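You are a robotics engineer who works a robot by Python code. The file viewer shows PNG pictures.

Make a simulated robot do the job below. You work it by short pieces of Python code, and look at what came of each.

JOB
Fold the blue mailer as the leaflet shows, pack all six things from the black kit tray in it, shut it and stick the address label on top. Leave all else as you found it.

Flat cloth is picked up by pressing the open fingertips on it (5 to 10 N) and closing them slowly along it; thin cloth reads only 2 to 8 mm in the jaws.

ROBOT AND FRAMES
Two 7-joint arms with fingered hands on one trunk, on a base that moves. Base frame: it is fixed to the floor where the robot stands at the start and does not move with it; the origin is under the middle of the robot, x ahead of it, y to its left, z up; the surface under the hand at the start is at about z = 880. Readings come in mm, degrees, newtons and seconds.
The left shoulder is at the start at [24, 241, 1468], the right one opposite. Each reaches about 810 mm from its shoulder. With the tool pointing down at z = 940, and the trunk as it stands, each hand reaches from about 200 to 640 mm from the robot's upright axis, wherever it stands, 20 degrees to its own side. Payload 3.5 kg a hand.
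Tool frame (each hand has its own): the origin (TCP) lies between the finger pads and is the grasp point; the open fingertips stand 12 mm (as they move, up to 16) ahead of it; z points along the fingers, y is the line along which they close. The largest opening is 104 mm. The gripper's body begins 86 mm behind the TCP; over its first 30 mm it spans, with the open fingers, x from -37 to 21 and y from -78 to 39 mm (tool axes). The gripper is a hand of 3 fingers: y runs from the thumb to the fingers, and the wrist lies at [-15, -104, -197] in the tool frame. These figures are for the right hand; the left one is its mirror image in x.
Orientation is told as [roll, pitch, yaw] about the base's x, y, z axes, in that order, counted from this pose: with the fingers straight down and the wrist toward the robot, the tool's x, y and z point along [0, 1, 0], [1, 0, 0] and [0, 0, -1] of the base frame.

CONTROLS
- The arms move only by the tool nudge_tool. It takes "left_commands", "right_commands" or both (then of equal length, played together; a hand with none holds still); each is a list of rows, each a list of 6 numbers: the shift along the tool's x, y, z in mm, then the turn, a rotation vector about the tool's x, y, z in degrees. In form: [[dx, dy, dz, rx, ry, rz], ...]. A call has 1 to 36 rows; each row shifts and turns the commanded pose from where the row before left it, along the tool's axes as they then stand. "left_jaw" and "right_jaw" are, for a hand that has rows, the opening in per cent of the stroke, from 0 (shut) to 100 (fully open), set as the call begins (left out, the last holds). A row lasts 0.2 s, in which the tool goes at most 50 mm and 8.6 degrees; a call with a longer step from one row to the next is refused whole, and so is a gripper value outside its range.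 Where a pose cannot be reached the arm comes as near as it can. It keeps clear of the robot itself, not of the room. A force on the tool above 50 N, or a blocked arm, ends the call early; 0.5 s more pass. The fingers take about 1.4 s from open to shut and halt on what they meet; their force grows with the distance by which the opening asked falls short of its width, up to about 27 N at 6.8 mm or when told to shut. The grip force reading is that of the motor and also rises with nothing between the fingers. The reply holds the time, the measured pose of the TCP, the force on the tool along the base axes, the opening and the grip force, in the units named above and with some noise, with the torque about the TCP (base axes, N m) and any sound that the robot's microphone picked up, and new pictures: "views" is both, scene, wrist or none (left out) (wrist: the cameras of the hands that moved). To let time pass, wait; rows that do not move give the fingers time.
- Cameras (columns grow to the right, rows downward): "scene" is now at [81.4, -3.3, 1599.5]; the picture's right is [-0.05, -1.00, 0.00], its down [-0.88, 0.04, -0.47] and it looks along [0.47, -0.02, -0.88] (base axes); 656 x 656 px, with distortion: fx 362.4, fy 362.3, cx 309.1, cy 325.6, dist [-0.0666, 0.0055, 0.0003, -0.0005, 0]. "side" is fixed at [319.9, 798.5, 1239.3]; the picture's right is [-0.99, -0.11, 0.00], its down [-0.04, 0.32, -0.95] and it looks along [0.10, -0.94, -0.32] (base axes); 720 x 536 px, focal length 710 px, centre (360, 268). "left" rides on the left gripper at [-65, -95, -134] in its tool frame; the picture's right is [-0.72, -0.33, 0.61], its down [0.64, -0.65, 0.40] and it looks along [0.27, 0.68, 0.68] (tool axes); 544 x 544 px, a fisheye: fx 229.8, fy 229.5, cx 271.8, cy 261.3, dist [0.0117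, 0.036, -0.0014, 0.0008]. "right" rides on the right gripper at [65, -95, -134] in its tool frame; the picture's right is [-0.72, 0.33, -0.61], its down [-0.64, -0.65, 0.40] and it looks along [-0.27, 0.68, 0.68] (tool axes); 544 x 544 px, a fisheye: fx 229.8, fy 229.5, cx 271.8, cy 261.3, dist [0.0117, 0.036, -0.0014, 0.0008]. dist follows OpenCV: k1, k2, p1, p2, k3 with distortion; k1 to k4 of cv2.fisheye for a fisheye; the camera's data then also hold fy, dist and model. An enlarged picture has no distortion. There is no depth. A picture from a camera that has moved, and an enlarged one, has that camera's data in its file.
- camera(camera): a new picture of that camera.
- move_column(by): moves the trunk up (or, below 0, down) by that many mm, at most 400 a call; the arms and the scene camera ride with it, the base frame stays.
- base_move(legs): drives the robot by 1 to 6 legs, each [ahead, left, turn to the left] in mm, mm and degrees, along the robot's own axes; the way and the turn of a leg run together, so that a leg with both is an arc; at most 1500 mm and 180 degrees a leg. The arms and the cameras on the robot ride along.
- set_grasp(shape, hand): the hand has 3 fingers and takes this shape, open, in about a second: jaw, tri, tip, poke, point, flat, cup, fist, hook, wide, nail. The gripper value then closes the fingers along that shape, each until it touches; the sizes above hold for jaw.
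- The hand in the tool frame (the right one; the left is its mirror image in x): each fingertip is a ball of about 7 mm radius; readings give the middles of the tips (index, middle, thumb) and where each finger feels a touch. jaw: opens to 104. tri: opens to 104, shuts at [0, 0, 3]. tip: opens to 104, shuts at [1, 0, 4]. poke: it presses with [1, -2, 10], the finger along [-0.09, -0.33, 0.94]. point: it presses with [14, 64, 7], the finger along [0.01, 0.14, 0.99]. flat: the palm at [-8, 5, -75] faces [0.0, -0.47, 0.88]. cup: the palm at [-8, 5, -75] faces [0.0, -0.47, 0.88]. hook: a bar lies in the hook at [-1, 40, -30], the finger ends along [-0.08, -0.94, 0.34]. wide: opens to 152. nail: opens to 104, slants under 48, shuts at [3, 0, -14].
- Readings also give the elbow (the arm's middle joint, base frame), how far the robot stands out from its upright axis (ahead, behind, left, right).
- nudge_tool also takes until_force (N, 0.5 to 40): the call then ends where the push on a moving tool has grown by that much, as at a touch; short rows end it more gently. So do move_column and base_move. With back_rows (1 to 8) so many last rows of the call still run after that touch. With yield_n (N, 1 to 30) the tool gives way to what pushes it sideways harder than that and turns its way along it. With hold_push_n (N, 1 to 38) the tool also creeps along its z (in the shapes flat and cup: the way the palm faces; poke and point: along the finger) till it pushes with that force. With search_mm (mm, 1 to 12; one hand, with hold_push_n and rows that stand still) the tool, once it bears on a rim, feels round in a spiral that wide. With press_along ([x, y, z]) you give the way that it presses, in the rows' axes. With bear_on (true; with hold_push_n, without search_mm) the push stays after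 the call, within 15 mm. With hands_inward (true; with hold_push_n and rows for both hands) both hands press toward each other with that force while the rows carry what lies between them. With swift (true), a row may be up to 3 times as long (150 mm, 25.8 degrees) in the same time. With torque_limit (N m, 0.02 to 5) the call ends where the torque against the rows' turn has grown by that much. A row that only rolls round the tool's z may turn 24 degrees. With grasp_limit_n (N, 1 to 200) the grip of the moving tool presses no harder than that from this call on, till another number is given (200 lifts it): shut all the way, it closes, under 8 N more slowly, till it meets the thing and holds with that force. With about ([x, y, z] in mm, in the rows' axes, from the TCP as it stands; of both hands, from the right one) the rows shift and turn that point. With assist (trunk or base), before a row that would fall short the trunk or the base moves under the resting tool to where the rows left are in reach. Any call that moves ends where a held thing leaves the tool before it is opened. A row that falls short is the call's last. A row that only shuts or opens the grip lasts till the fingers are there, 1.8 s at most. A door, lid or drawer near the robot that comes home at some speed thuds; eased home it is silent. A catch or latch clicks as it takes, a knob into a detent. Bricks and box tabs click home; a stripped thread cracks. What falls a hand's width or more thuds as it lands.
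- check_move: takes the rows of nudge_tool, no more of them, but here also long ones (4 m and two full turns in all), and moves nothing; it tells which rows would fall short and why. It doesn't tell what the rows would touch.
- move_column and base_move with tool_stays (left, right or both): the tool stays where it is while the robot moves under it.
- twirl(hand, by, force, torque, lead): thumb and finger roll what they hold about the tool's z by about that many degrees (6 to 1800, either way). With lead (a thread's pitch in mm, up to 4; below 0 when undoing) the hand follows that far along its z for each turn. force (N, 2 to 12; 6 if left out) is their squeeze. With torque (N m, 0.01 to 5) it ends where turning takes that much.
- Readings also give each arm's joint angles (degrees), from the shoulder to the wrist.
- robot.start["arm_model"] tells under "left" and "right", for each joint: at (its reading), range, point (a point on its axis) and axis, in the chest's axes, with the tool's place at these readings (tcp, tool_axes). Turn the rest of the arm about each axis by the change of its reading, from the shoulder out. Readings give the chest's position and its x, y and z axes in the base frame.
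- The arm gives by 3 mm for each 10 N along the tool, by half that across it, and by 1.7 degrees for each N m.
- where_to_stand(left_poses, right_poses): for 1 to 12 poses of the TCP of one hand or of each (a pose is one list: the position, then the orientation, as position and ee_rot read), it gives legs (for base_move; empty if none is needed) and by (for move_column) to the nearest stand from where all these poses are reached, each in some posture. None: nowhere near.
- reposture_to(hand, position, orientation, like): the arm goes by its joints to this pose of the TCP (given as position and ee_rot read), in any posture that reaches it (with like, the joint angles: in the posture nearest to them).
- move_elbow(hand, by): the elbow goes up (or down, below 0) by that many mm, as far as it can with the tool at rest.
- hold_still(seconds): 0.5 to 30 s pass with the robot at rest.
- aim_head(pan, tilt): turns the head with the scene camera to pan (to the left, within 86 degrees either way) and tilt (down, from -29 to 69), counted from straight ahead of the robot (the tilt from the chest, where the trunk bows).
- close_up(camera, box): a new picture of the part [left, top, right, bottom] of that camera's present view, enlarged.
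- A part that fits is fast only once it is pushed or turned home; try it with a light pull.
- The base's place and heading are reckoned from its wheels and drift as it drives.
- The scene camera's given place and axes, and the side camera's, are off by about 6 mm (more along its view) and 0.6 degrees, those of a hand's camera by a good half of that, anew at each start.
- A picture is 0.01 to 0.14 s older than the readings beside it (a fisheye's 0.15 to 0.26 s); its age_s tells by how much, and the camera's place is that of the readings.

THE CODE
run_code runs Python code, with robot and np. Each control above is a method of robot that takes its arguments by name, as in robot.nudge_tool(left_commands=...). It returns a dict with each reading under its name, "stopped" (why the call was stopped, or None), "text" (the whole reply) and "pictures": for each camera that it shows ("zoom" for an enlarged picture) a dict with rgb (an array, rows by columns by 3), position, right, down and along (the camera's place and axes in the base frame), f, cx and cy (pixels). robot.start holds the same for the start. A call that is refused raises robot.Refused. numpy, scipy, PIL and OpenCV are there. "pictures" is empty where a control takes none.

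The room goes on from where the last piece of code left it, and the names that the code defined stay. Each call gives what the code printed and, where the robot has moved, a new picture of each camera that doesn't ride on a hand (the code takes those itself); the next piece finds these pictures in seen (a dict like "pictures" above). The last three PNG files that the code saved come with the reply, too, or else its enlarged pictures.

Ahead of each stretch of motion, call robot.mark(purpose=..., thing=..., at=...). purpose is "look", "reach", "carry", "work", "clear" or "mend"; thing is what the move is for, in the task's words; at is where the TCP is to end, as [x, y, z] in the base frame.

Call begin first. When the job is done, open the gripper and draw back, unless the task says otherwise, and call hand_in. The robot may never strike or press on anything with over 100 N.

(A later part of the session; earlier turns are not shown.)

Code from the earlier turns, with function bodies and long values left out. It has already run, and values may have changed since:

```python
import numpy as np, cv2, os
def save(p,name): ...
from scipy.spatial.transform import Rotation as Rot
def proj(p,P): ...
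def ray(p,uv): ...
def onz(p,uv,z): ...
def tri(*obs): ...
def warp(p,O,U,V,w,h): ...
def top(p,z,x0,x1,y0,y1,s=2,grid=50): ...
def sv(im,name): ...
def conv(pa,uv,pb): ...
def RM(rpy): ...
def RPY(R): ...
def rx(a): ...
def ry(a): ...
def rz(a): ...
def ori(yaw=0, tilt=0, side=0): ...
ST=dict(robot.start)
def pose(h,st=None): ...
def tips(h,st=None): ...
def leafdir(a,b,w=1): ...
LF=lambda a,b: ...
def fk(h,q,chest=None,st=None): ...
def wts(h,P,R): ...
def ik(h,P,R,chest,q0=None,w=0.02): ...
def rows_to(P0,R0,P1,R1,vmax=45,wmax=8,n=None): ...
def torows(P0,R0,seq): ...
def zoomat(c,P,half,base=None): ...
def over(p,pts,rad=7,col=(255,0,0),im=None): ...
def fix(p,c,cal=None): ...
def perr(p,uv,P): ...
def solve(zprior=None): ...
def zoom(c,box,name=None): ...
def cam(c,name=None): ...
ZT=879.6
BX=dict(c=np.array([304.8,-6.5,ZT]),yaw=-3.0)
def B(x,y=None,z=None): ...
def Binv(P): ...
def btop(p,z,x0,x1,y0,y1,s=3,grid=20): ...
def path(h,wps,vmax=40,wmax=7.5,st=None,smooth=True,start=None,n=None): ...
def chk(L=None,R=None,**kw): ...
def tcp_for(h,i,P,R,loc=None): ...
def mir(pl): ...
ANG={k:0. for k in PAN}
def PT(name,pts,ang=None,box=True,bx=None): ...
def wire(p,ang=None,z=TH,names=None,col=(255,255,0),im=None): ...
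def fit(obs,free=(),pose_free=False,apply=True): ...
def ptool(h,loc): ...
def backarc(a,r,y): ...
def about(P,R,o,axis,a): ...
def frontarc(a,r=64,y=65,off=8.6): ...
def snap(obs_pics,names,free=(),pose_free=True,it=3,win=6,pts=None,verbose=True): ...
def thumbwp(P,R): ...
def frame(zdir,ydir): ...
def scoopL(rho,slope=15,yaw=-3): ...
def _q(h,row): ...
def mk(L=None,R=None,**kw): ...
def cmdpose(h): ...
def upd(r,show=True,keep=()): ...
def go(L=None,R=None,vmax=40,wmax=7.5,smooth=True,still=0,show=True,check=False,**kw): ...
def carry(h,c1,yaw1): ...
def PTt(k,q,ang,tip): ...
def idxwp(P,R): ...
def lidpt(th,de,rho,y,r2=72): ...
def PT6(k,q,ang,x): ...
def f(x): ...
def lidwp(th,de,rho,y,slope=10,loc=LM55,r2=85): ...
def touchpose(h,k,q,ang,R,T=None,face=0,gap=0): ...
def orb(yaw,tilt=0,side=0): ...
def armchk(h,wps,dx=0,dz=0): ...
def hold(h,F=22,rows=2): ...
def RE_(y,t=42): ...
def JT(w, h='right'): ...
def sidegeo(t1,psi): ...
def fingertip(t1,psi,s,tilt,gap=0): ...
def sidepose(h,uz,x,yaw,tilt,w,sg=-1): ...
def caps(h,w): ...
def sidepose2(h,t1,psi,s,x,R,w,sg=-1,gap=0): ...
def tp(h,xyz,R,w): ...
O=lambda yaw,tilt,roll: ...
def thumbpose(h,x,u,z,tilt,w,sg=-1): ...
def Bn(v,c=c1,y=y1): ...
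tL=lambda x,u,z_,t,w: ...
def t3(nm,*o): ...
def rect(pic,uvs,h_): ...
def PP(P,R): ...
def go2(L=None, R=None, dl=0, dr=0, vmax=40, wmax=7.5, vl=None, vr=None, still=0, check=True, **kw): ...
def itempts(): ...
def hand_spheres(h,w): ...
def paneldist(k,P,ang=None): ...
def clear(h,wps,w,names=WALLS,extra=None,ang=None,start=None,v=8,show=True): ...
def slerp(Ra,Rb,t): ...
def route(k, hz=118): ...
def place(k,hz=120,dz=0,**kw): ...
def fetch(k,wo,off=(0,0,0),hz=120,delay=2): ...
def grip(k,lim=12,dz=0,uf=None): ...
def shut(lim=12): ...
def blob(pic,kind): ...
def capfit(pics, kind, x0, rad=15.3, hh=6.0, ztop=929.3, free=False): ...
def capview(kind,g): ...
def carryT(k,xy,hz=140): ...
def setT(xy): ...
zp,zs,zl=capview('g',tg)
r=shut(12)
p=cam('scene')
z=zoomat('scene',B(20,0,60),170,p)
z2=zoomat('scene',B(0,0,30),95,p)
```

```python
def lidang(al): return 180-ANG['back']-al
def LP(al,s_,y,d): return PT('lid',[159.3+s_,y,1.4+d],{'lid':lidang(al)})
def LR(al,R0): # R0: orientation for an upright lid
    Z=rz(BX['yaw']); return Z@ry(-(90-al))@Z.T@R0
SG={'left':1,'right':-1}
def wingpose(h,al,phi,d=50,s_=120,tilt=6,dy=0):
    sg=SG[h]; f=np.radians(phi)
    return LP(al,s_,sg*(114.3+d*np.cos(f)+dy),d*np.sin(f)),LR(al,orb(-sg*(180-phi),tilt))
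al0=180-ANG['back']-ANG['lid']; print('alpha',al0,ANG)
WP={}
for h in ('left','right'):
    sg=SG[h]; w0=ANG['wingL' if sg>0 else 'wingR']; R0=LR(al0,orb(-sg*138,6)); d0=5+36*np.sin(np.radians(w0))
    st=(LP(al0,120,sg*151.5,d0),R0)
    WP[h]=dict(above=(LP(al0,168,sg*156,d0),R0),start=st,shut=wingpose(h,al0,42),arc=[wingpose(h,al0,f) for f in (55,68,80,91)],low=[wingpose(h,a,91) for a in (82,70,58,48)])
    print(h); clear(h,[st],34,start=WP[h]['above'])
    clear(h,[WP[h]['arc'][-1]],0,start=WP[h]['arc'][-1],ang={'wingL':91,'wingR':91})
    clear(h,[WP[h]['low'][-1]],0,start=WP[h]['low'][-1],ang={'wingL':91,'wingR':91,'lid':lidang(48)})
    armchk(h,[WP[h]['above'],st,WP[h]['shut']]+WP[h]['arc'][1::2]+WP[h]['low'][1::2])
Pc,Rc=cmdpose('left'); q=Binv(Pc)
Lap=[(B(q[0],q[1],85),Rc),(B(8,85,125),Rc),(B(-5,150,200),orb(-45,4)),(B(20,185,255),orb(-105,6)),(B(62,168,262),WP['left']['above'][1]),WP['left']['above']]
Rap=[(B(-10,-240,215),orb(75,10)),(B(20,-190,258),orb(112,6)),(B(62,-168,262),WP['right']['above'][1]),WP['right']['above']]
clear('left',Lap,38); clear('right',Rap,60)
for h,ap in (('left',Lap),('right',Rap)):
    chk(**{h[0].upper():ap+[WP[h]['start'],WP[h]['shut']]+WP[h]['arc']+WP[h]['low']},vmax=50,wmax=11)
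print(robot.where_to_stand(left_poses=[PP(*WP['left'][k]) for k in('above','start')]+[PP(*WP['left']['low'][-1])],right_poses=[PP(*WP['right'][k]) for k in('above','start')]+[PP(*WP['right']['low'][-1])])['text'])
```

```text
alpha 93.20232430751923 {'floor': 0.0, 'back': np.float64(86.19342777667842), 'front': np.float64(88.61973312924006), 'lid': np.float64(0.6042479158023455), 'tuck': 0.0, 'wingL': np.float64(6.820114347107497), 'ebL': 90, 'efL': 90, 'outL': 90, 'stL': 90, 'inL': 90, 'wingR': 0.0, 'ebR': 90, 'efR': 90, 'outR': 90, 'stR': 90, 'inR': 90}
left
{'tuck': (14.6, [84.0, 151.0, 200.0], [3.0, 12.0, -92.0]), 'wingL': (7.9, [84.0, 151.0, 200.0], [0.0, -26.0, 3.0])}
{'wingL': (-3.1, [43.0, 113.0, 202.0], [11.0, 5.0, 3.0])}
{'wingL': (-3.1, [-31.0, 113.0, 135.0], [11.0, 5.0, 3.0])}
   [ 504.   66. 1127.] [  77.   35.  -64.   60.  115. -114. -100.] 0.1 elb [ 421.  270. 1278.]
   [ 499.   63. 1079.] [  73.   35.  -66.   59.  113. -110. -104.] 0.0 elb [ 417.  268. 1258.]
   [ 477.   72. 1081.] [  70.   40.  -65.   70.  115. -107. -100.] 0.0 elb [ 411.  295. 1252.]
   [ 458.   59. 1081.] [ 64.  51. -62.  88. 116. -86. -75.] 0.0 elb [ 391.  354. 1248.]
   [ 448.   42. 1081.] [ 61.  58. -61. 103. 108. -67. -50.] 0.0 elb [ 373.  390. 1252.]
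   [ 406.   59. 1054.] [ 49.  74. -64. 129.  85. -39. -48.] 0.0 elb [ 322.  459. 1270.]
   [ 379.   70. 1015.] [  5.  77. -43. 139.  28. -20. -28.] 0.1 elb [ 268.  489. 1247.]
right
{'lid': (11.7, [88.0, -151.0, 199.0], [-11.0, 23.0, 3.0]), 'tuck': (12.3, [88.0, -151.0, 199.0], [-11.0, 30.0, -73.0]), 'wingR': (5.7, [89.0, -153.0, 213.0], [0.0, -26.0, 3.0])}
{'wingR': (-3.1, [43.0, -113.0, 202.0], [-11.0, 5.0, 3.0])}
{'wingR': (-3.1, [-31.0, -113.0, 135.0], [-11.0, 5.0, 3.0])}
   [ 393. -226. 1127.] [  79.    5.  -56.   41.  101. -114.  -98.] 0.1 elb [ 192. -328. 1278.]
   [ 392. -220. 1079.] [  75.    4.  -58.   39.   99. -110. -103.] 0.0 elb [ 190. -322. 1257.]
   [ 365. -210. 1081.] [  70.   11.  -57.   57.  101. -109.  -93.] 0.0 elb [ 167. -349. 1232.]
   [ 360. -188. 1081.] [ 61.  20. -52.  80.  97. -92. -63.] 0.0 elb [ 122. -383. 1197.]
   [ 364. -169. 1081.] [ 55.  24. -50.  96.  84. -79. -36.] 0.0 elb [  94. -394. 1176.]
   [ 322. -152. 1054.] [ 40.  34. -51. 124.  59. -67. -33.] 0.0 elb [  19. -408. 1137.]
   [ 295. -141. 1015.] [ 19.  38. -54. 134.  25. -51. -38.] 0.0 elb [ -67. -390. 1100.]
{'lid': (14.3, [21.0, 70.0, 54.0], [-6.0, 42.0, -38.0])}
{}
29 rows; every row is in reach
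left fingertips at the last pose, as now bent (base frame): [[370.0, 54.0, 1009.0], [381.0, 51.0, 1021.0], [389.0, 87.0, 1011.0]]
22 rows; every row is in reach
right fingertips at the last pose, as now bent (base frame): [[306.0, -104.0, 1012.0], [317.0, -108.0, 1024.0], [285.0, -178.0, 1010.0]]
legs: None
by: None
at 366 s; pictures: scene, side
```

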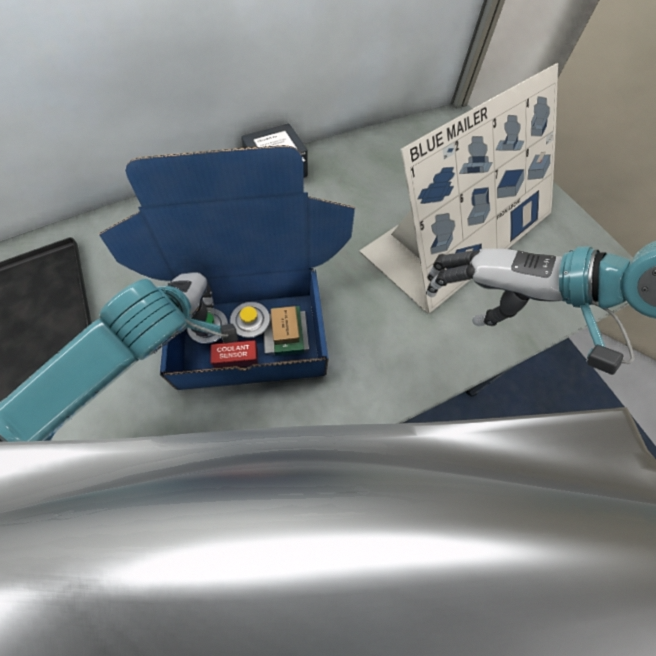

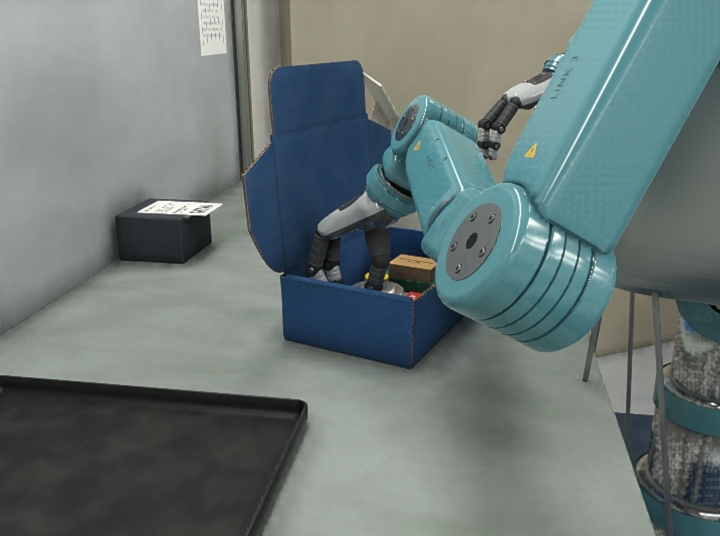

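```python
def leafdist(P):
    A=np.array([262,-355,884.]); U=np.array([149,24,267.]); Lu=np.linalg.norm(U); U/=Lu; V=np.array([.159,-.987,0]); Q=np.atleast_2d(P)-A
    a=np.clip(Q@U,0,Lu); b=np.clip(Q@V,0,430); return np.linalg.norm(Q-a[:,None]*U-b[:,None]*V,axis=1)
def leafchk(wps,w,h='right'):
    S=hand_spheres(h,w); q0=None; m=(1e9,); m2=(1e9,)
    for P,R in path(h,wps,start=cmdpose(h),vmax=25,wmax=8):
        d=leafdist(P+S[:,:3]@R.T)-S[:,3]; m=min(m,(round(d.min()),P.round().tolist(),S[d.argmin()].tolist()))
        q0,e,pts=ik(h,P,R,np.array(ST['chest position']),q0); F=np.linspace(pts[3],pts[5],8); m2=min(m2,(round((leafdist(F)-62).min()),P.round().tolist(),pts[3].round().tolist()))
    print('leaflet: hand',m,'forearm',m2)
for h in ('left','right'):
    sg=SG[h]; w0=ANG['wingL' if sg>0 else 'wingR']; R0=LR(al0,orb(-sg*132,7)); d0=5+34*np.sin(np.radians(w0))
    st=(LP(al0,121,sg*148.5,d0),R0)
    WP[h]=dict(above=(LP(al0,166,sg*154,d0),R0),start=st,shut=wingpose(h,al0,48),arc=[wingpose(h,al0,f) for f in (62,76,91)],low=[wingpose(h,a,91) for a in (82,70,58,48)])
    clear(h,[st],40,start=WP[h]['above'])
Lap=[(B(q[0],q[1],85),Rc),(B(8,85,125),Rc),(B(-5,150,200),orb(-45,4)),(B(20,182,252),orb(-100,6)),(B(62,165,260),WP['left']['above'][1]),WP['left']['above']]
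Rap=[(B(-15,-230,215),orb(75,10)),(B(20,-185,256),orb(108,6)),(B(62,-165,260),WP['right']['above'][1]),WP['right']['above']]
clear('left',Lap,40); clear('right',Rap,40)
leafchk(Rap+[WP['right']['start'],WP['right']['shut']],40)
p=cam('scene'); s=cam('side')
print(Binv(tri((p,(402,149)),(s,(360,70)))[0]),tri((p,(402,149)),(s,(360,70))))
chk(L=Lap+[WP['left']['start']],R=Rap+[WP['right']['start']],vmax=45,wmax=8.4)
```

```text
{'lid': (11.4, [84.0, 148.0, 201.0], [11.0, 26.0, 3.0]), 'tuck': (10.5, [84.0, 148.0, 201.0], [11.0, 30.0, -73.0]), 'wingL': (8.3, [84.0, 148.0, 201.0], [0.0, -29.0, 3.0])}
{'lid': (7.7, [88.0, -148.0, 200.0], [-11.0, 26.0, 3.0]), 'tuck': (8.0, [88.0, -148.0, 200.0], [-11.0, 30.0, -73.0]), 'wingR': (5.8, [90.0, -151.0, 223.0], [-11.0, 26.0, 3.0])}
{'lid': (13.7, [21.0, 70.0, 54.0], [-6.0, 43.0, -38.0])}
{'lid': (12.1, [91.0, -154.0, 245.0], [-11.0, 26.0, 3.0]), 'tuck': (13.6, [91.0, -154.0, 245.0], [-11.0, 35.0, -13.0]), 'wingR': (13.9, [91.0, -154.0, 245.0], [-11.0, 26.0, 3.0])}
leaflet: hand (39, [388.0, -214.0, 1080.0], [-10.0, -66.0, -145.0, 38.0]) forearm (42, [363.0, -205.0, 1081.0], [156.0, -350.0, 1211.0])
[ 161.4 -248.4  272.4] (array([ 423.9, -337.6, 1152. ]), [20.2, 20.2])
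23 rows; every row is in reach
left fingertips at the last pose, as now bent (base frame): [[479.0, 57.0, 1079.0], [488.0, 42.0, 1080.0], [516.0, 69.0, 1074.0]]
right fingertips at the last pose, as now bent (base frame): [[374.0, -184.0, 1083.0], [390.0, -178.0, 1083.0], [406.0, -253.0, 1071.0]]
at 366 s; pictures: scene, side
```

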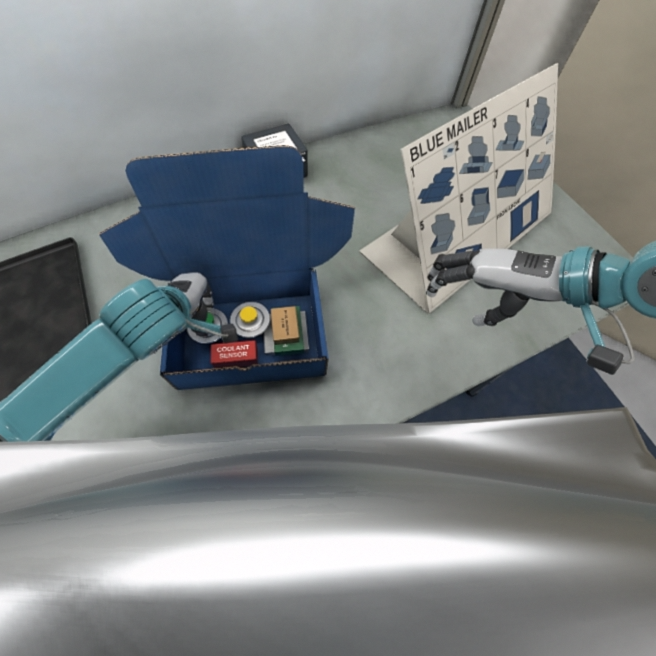

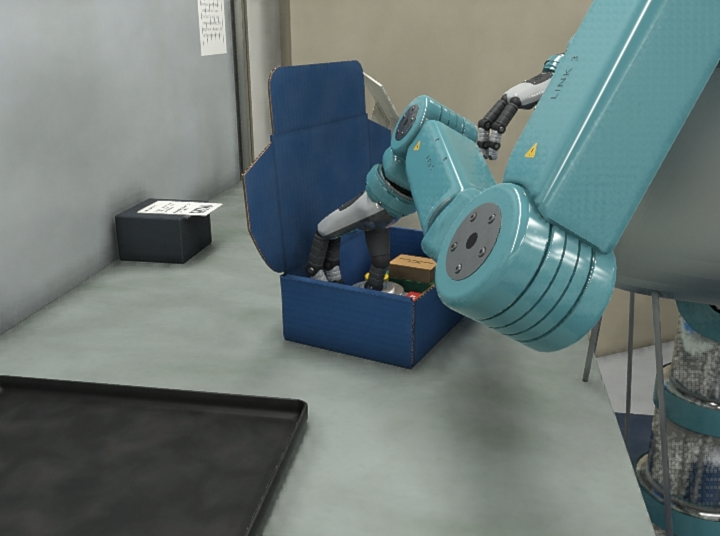

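```python
robot.mark(purpose='reach',thing='wings of the lid',at=WP['left']['above'][0].tolist())
go2(L=Lap,R=Rap,dl=2,dr=6,vmax=42,wmax=8.4,left_jaw=40,right_jaw=40,still=1)
p=cam('scene'); z=zoomat('scene',B(20,0,80),190,p); s=cam('side')
snap([z],['lid','tuck','wingL','wingR','front'],free=['back','lid'],win=4)
sv(wire(z),'a.png')
l=cam('left'); r=cam('right')
zl=zoomat('left',LP(al0,140,150,5),80,l); zr=zoomat('right',LP(al0,140,-150,5),80,r)
sv(over(zl,tips('left'),im=wire(zl,names=['wingL','lid','tuck'])),'b.png'); sv(over(zr,tips('right'),im=wire(zr,names=['wingR','lid','tuck'])),'c.png')
for h in SG: print(h,Binv(tips(h)).round(1).tolist(),Binv(pose(h)[0]),Binv(WP[h]['above'][0]))
```

```text
t 372.2 stopped: None
  L [ 502.5   63.9 1127.8] [  -2.3   -9.2 -153.3] F [-0.5 -0.2 -0.5] w 40.7 g 0.0 elb [ 417.  281. 1267.]
  R [ 394.  -223.2 1126.3] [  2.4  -9.1 110.1] F [-1.4  0.3 -0.7] w 41.6 g 0.0 elb [ 181. -347. 1282.]
   []
snap 94 {'back': 86.1, 'lid': 0.7} [365.9 -47.4 879.6] -21.65 med res 0.21
left [[64.2, 137.5, 248.8], [75.5, 125.6, 248.2], [104.2, 175.2, 240.7]] [ 85.9 153.9 248.2] [ 86.3 154.1 245.5]
right [[68.7, -136.4, 247.3], [80.6, -124.8, 246.8], [109.2, -173.5, 239.2]] [  91.  -153.   246.7] [  90.4 -153.9  245.2]
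at 372 s; pictures: scene, side, a.png, b.png, c.png
```

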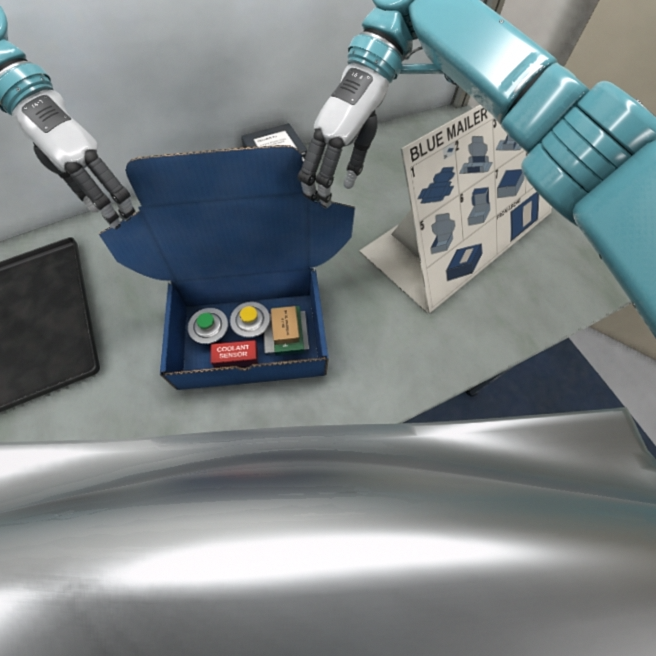

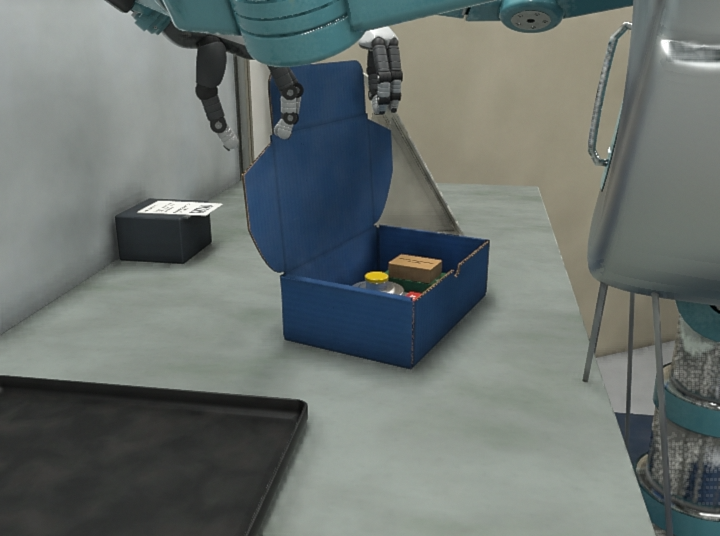

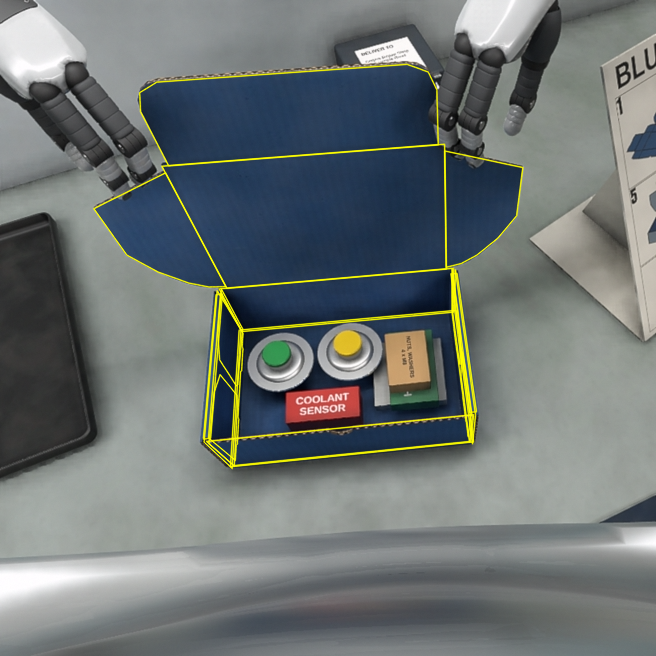

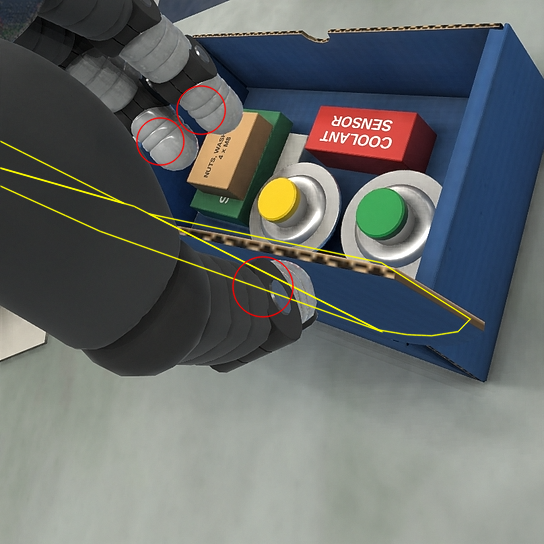

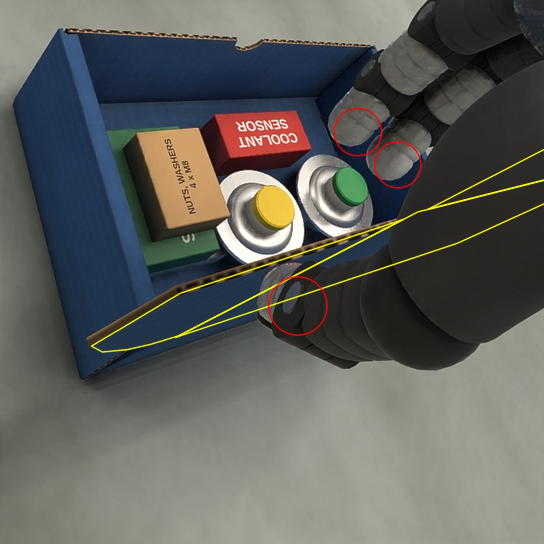

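```python
ex_=B(1,0,0)-B(0,0,0)
Ls=[(WP['left']['start'][0]+2.5*ex_-[0,0,1.5],WP['left']['start'][1])]; Rs=[(WP['right']['start'][0]+1.5*ex_,WP['right']['start'][1])]
robot.mark(purpose='reach',thing='wings of the lid',at=Ls[0][0].tolist())
go2(L=Ls,R=Rs,vmax=18)
for h in SG: WP[h]['shut']=wingpose(h,al0,48,tilt=7)
robot.mark(purpose='work',thing='wings of the lid',at=WP['left']['shut'][0].tolist())
r=go2(L=[WP['left']['shut']],R=[WP['right']['shut']],dl=1,dr=1,vmax=6,left_jaw=0,right_jaw=0,grasp_limit_n=200,still=3)
def lidview(half=190,P=None):
    global p,z,s,zs
    p=cam('scene'); z=zoomat('scene',B(20,0,80) if P is None else P,half,p); s=cam('side'); zs=zoomat('side',B(10,20,150),170,s)
    for h in SG: print(h,'tips',Binv(tips(h)).round(1).tolist())
lidview(); ANG.update(wingL=48,wingR=48); sv(wire(z),'a.png'); sv(wire(zs),'b.png')
```

```text
t 373.2 stopped: None
  L [ 500.5   59.6 1078.5] [  -2.4   -9.2 -153.3] F [0.8 0.4 0.3] w 40.7 g 0.0 elb [ 413.  275. 1252.]
  R [ 393.1 -217.7 1080.7] [  2.4  -9.1 110.1] F [0.  1.2 0.4] w 41.6 g 0.1 elb [ 180. -344. 1267.]
   []
t 376.8 stopped: None
  L [ 471.6   68.6 1080.3] [  -2.4   -9.1 -153.4] F [ 0.6  0.5 -0.5] w 2.7 g 27.7 elb [ 406.  305. 1239.]
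  R [ 364.1 -204.6 1082.5] [  2.4  -9.1 110.1] F [-0.1 -0.9  0.1] w 4.5 g 26.9 elb [ 158. -372. 1246.]
   ['left_touch: [[-4.0, -3.5, 0.4], [13.7, 4.1, 3.2], [-0.3, -5.1, 2.1]]', 'right_touch: [[3.7, -6.4, 0.9], [-13.9, 4.8, 1.9], [-0.1, -6.6, 2.2]]']
left tips [[50.6, 150.8, 199.1], [58.6, 132.9, 198.7], [62.8, 151.1, 197.1]]
right tips [[52.8, -151.9, 200.8], [58.9, -132.4, 200.8], [64.6, -153.0, 200.4]]
at 377 s; pictures: scene, side, a.png, b.png
```

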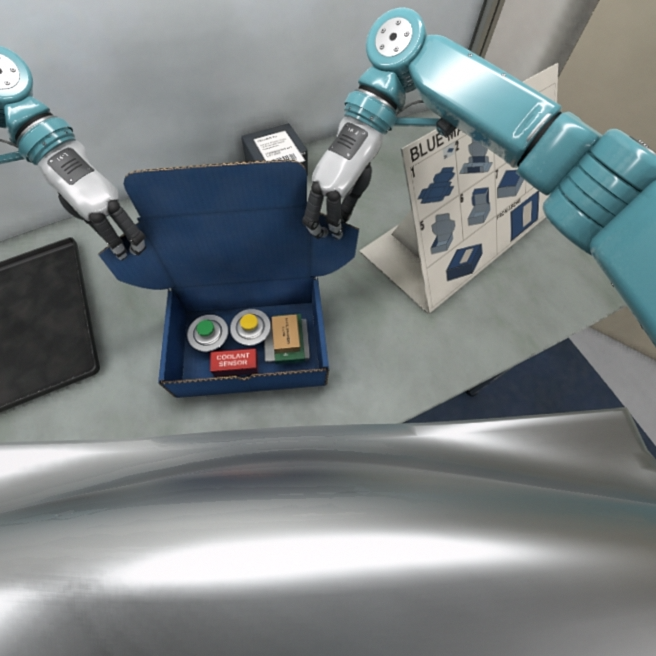

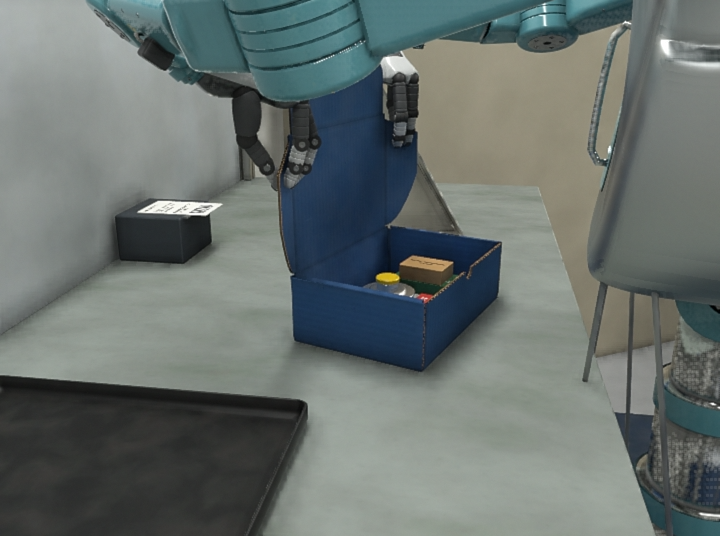

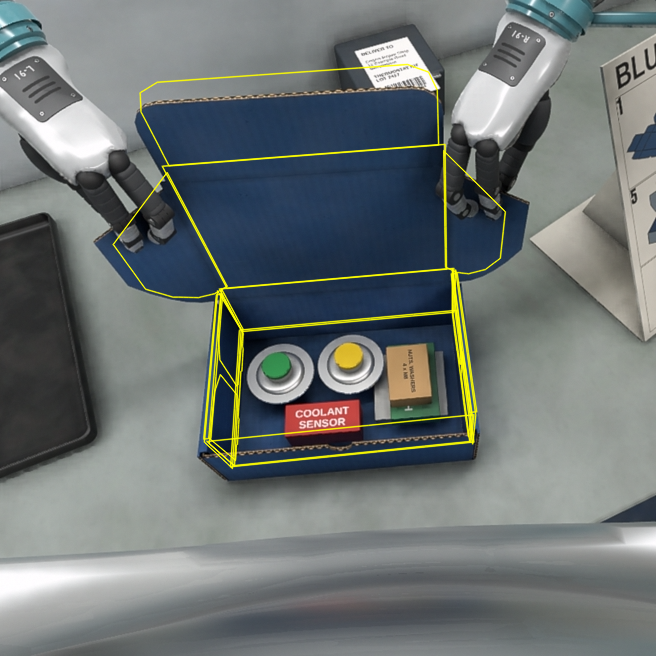

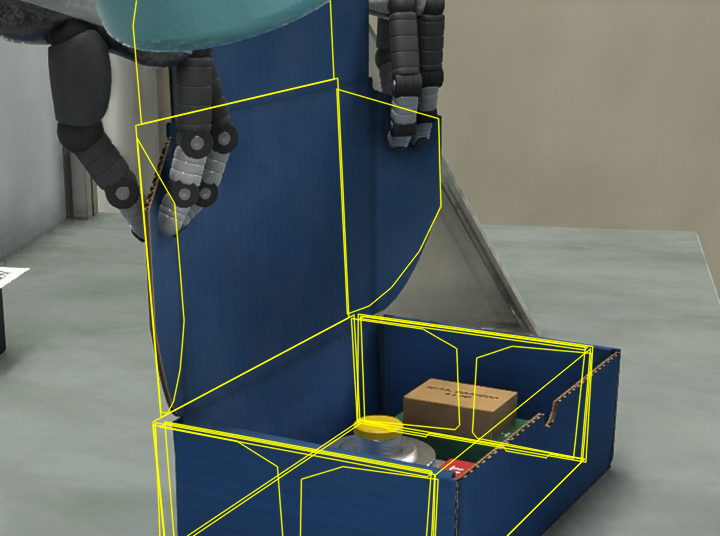

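```python
obs=[(z,(94,241),'wingL',(287.3,182.6,1.4)),(z,(529,202),'wingR',(287.3,-182.6,1.4)),(z,(523,251),'wingR',(229,-182.6,1.4)),(z,(128,287),'wingL',(229,182.6,1.4)),(z,(477,431),'front',(-158.3,-122,1.4)),(z,(201,457),'front',(-158.3,122,1.4)),(z,(229,479),'floor',(-82.7,126,0)),(z,(476,457),'floor',(-82.7,-126,0)),(zs,(147,206),'wingL',(287.3,182.6,1.4)),(zs,(441,117),'wingR',(287.3,-182.6,1.4)),(zs,(457,478),'front',(-158.3,122,1.4)),(zs,(619,351),'front',(-158.3,-122,1.4)),(zs,(370,78),'lid',(318.3,-114.3,1.4))]
fit(obs,free=['lid','wingL','wingR','back'],pose_free=True)
snap([z,zs],['lid','tuck','wingL','wingR','front','outL'],free=['back','lid','wingL','wingR','tuck'],win=4)
sv(wire(z),'a.png'); sv(wire(zs),'b.png')
def inpanel(k,P):
    O_,X,Y,Z=PT(k,[[0,0,1.4],[1,0,1.4],[0,1,1.4],[0,0,2.4]]); return (np.array(P)-O_)@np.c_[X-O_,Y-O_,Z-O_]
print(inpanel('wingL',tips('left')),inpanel('wingR',tips('right')),ST['left_moment'],ST['right_moment'])
```

```text
{'lid': -7.6, 'wingL': 24.1, 'wingR': 16.3, 'back': 93.4} [352.6 -43.  879.6] -22.6 res [0.3 1.2 0.4 0.  1.8 3.3 0.8 1.3 2.  1.1 1.3 1.9 1.2]
snap 152 {'back': 86.2, 'lid': 3.2, 'wingL': 24.8, 'wingR': 16.8, 'tuck': 0.4} [352.  -41.8 879.6] -22.49 med res 0.18
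[[278.9 158.5   6.5]
 [278.6 138.9   6.5]
 [277.  153.8  -4.7]] [[ 280.7 -154.6    6.5]
 [ 280.8 -134.1    6.6]
 [ 280.4 -152.    -5.1]] [-0.02, 0.01, -0.09] [-0.02, 0.02, 0.11]
at 377 s; pictures: a.png, b.png
```

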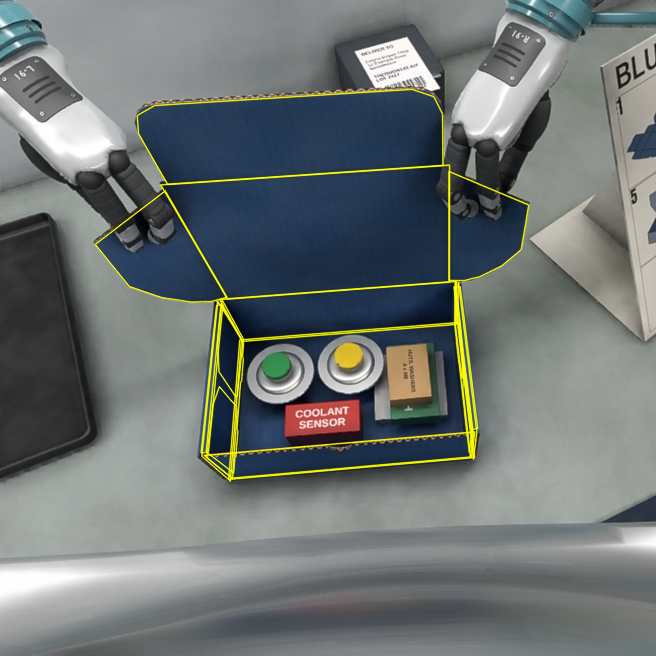

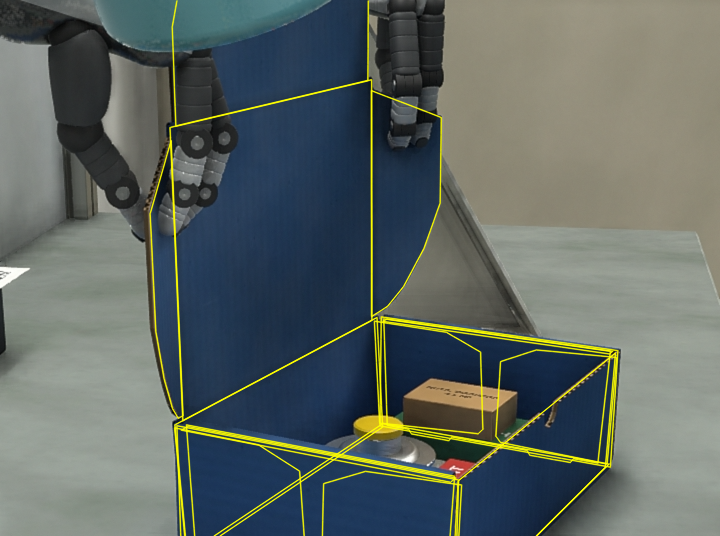

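```python
def wingarc(h,phis,leads,corr=True):
    k='wingL' if h=='left' else 'wingR'; sg=SG[h]; f0=ANG[k]
    Pc,Rc=cmdpose(h); Pm,Rm=pose(h); T=tips(h); q=inpanel(k,T[2]); G=PT(k,[q[0],q[1],1.4]); g=(G-Pm)@Rm
    ax=PT('lid',[200,0,0])-PT('lid',[199,0,0]); ax*=sg
    n=PT(k,[q[0],q[1]+sg,1.4])-G; xt=-Rm[:,0]*sg; lead0=np.degrees(np.arctan2(np.cross(n,xt)@ax,n@xt))
    print(h,'pinch at s,d',(q[0]-159.3).round(1),(abs(q[1])-114.3).round(1),'lead',round(lead0,1),'g',g.round(1))
    out=[]
    for f,ld in zip(phis,leads):
        Gn=PT(k,[q[0],q[1],1.4],{k:f}); Rn=Rot.from_rotvec(ax*np.radians(f-f0+ld-lead0)).as_matrix()@Rc
        out.append((Gn-Rn@g+(Pc-Pm),Rn))
    return out
Lw=wingarc('left',[36,47,60],[26,27,27]); Rw=wingarc('right',[31,45,60],[31,29,27])
for h,w in (('left',Lw),('right',Rw)): clear(h,w[-1:],0,start=w[-1],ang={'wingL':60,'wingR':60},names=['lid','tuck']); print([Binv(x[0]).round(1) for x in w],RPY(w[-1][1]))
robot.mark(purpose='work',thing='wings of the lid',at=Lw[-1][0].tolist())
go(L=Lw,R=Rw,vmax=8,wmax=5,check=True)
lidview(); ANG.update(wingL=60,wingR=60); print(ST['left_moment'],ST['right_moment'])
sv(wire(z),'a.png'); sv(wire(zs),'b.png')
```

```text
left pinch at s,d 117.7 39.5 lead 23.9 g [ 0.8 -4.3  2.9]
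right pinch at s,d 121.1 37.7 lead 30.2 g [ 0.5 -6.1  1.5]
{'lid': (13.6, [53.0, 131.0, 201.0], [11.0, 27.0, -32.0]), 'tuck': (10.2, [53.0, 131.0, 201.0], [11.0, 26.0, -85.0])}
[array([ 62.9, 144.2, 201.2]), array([ 57.9, 138.7, 201.2]), array([ 53.4, 131.3, 201.3])] [  -2.6   -8.7 -115. ]
{'lid': (11.7, [55.0, -128.0, 201.0], [-11.0, 27.0, -32.0]), 'tuck': (7.3, [55.0, -128.0, 201.0], [-11.0, 26.0, -85.0])}
[array([  66.1, -142.2,  201.2]), array([  60.1, -136.2,  201.3]), array([  55.4, -128.4,  201.3])] [ 2.6 -8.7 70. ]
t 379.3 stopped: None
  L [ 451.2   58.5 1080.6] [  -2.9   -9.  -115.2] F [-0.6  0.2 -0.4] w 3.3 g 27.3 elb [ 370.  395. 1246.]
  R [ 354.6 -181.2 1081.5] [ 2.7 -8.4 70. ] F [ 1.1 -0.9  0.8] w 3.0 g 26.5 elb [  84. -436. 1228.]
   ['left_touch: [[-4.7, -2.9, 0.5], [11.9, 4.3, 1.7], [-1.8, -4.9, 2.3]]', 'right_touch: [[4.2, -5.3, 1.9], [-13.4, 2.7, 1.3], [0.5, -7.4, 1.7]]']
left tips [[47.0, 130.7, 199.4], [62.5, 121.7, 198.9], [54.8, 139.4, 197.1]]
right tips [[51.0, -129.6, 199.6], [67.2, -120.2, 199.1], [58.0, -139.3, 198.6]]
[0.04, -0.01, -0.06] [-0.03, 0.03, 0.06]
at 379 s; pictures: scene, side, a.png, b.png
```

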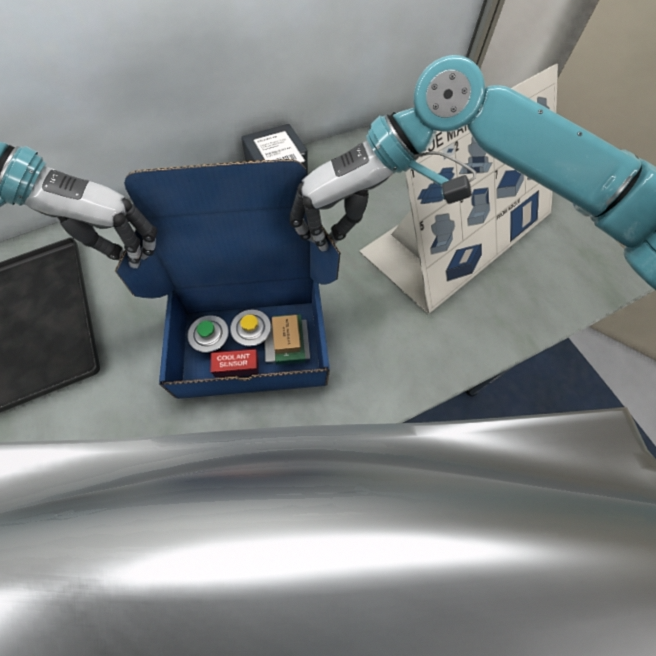

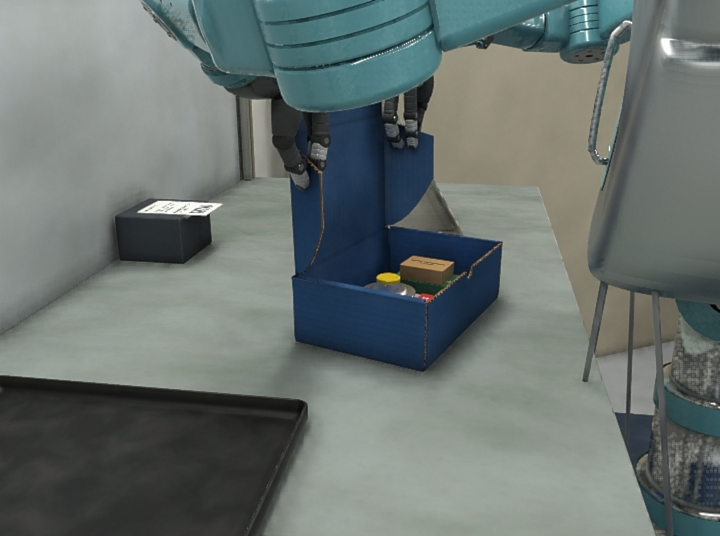

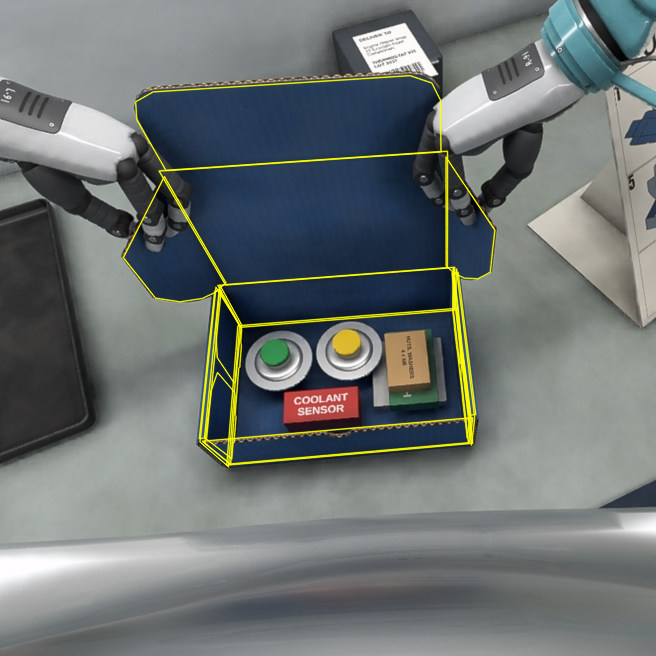

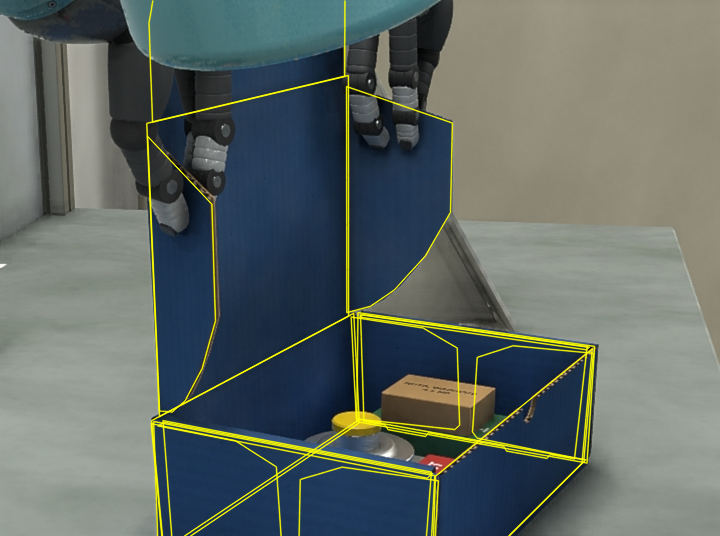

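```python
snap([z,zs],['lid','tuck','wingL','wingR','front','outL'],free=['back','lid','wingL','wingR'],win=3)
Lw=wingarc('left',[72,83,92.5],[24,18,12]); Rw=wingarc('right',[72,83,92.5],[24,18,12])
for h,w in (('left',Lw),('right',Rw)): clear(h,w,0,ang={'wingL':92,'wingR':92},names=['lid','tuck']); print([Binv(x[0]).round(1) for x in w],RPY(w[-1][1]))
robot.mark(purpose='work',thing='wings of the lid',at=Lw[-1][0].tolist())
go(L=Lw,R=Rw,vmax=8,wmax=5,check=True,still=1)
lidview(); ANG.update(wingL=92.5,wingR=92.5); print(ST['left_moment'],ST['right_moment'])
sv(wire(z),'a.png')
l=cam('left'); r=cam('right')
zl=zoomat('left',B(40,116,120),70,l); zr=zoomat('right',B(40,-116,120),70,r)
sv(wire(zl,names=['wingL','stL']),'b.png'); sv(wire(zr,names=['wingR','stR']),'c.png')
```

```text
snap 133 {'back': 86.2, 'lid': 2.5, 'wingL': 61.6, 'wingR': 60.8} [351.4 -41.5 879.6] -22.45 med res 0.29
left pinch at s,d 117.2 41.3 lead 25.2 g [-1.4 -3.9  3.3]
right pinch at s,d 118.7 38.8 lead 26.3 g [ 1.3 -5.7  2.5]
{'lid': (11.7, [50.0, 110.0, 201.0], [11.0, 30.0, -38.0]), 'tuck': (9.1, [50.0, 110.0, 201.0], [3.0, 12.0, -92.0])}
[array([ 51.8, 124.5, 201.3]), array([ 50.4, 117. , 201.4]), array([ 50.3, 110.3, 201.4])] [ -2.5  -8.4 -97.3]
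{'lid': (9.5, [53.0, -108.0, 201.0], [-11.0, 30.0, -38.0]), 'tuck': (6.5, [53.0, -108.0, 201.0], [-3.0, 12.0, -92.0])}
[array([  53.8, -121.8,  201.4]), array([  52.6, -114.7,  201.4]), array([  52.6, -108.4,  201.4])] [ 2.5 -8.4 52.7]
t 381.0 stopped: None
  L [ 439.    40.4 1080. ] [ -2.7  -8.2 -97.6] F [-0.7  1.7 -1.4] w 1.9 g 26.6 elb [ 351.  419. 1248.]
  R [ 358.9 -162.5 1081.4] [ 2.6 -8.2 52.6] F [ 0.2 -3.6  1.1] w 2.9 g 27.6 elb [  71. -442. 1228.]
   ['left_touch: [[-4.7, -2.2, 2.5], [11.3, 0.8, 0.0], [-2.7, -4.5, 2.6]]', 'right_touch: [[5.1, -4.4, 1.2], [-11.9, -0.9, 0.9], [2.5, -7.5, 2.0]]']
left tips [[43.3, 106.0, 198.0], [62.6, 106.8, 198.9], [46.9, 117.8, 197.1]]
right tips [[46.9, -108.0, 199.7], [64.1, -108.0, 201.4], [49.2, -120.2, 198.0]]
[0.02, 0.04, -0.04] [-0.03, 0.03, 0.01]
at 381 s; pictures: scene, side, a.png, b.png, c.png
```

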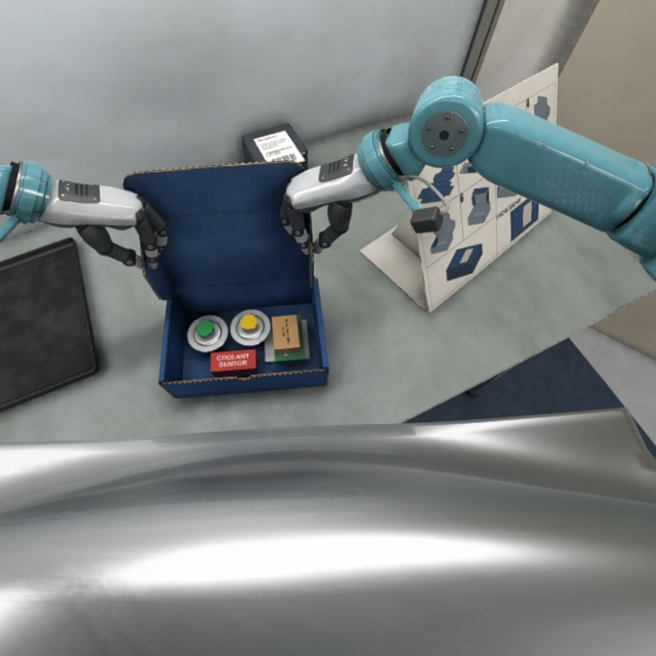

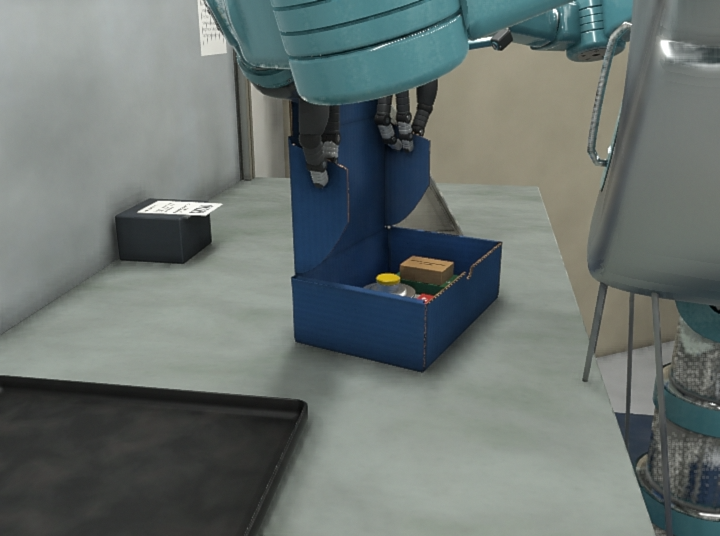

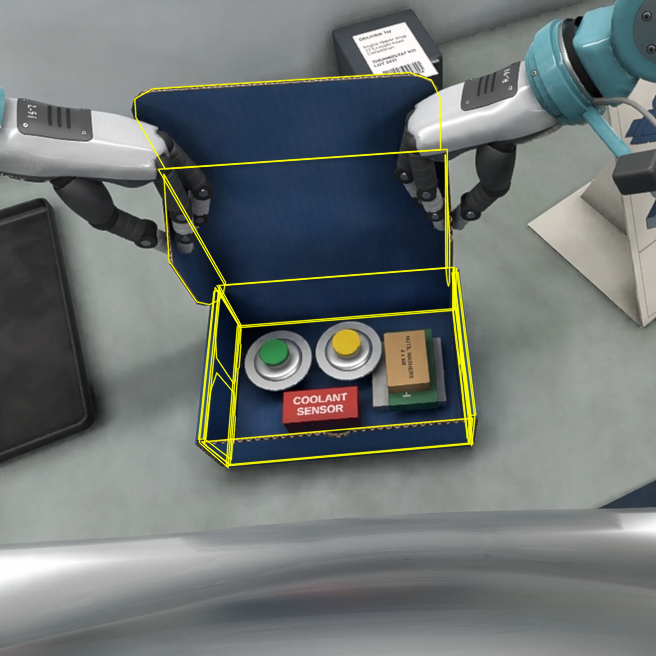

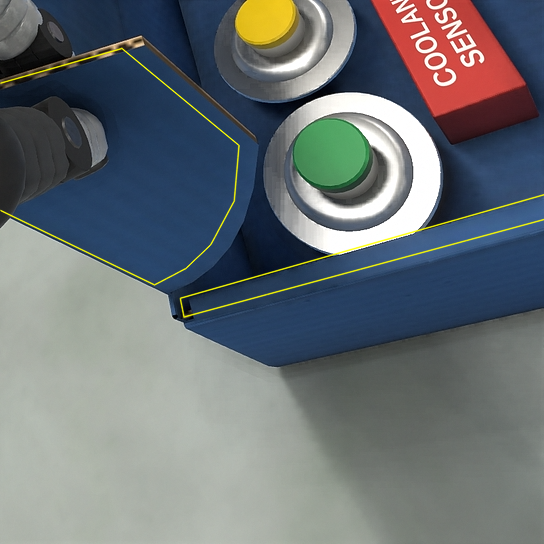

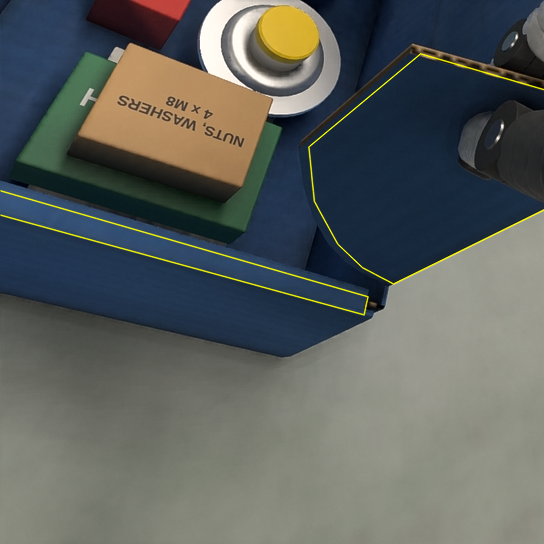

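```python
z1=zoomat('scene',B(30,-116,130),45,p); z2=zoomat('scene',B(30,116,130),55,p)
sv(z1['rgb'],'a.png'); sv(z2['rgb'],'b.png')
sv(np.hstack([wire(z1,names=['wingR','stR','lid']),wire(z2,names=['wingL','stL','lid'])]),'c.png')
```

```text
at 381 s; pictures: a.png, b.png, c.png
```

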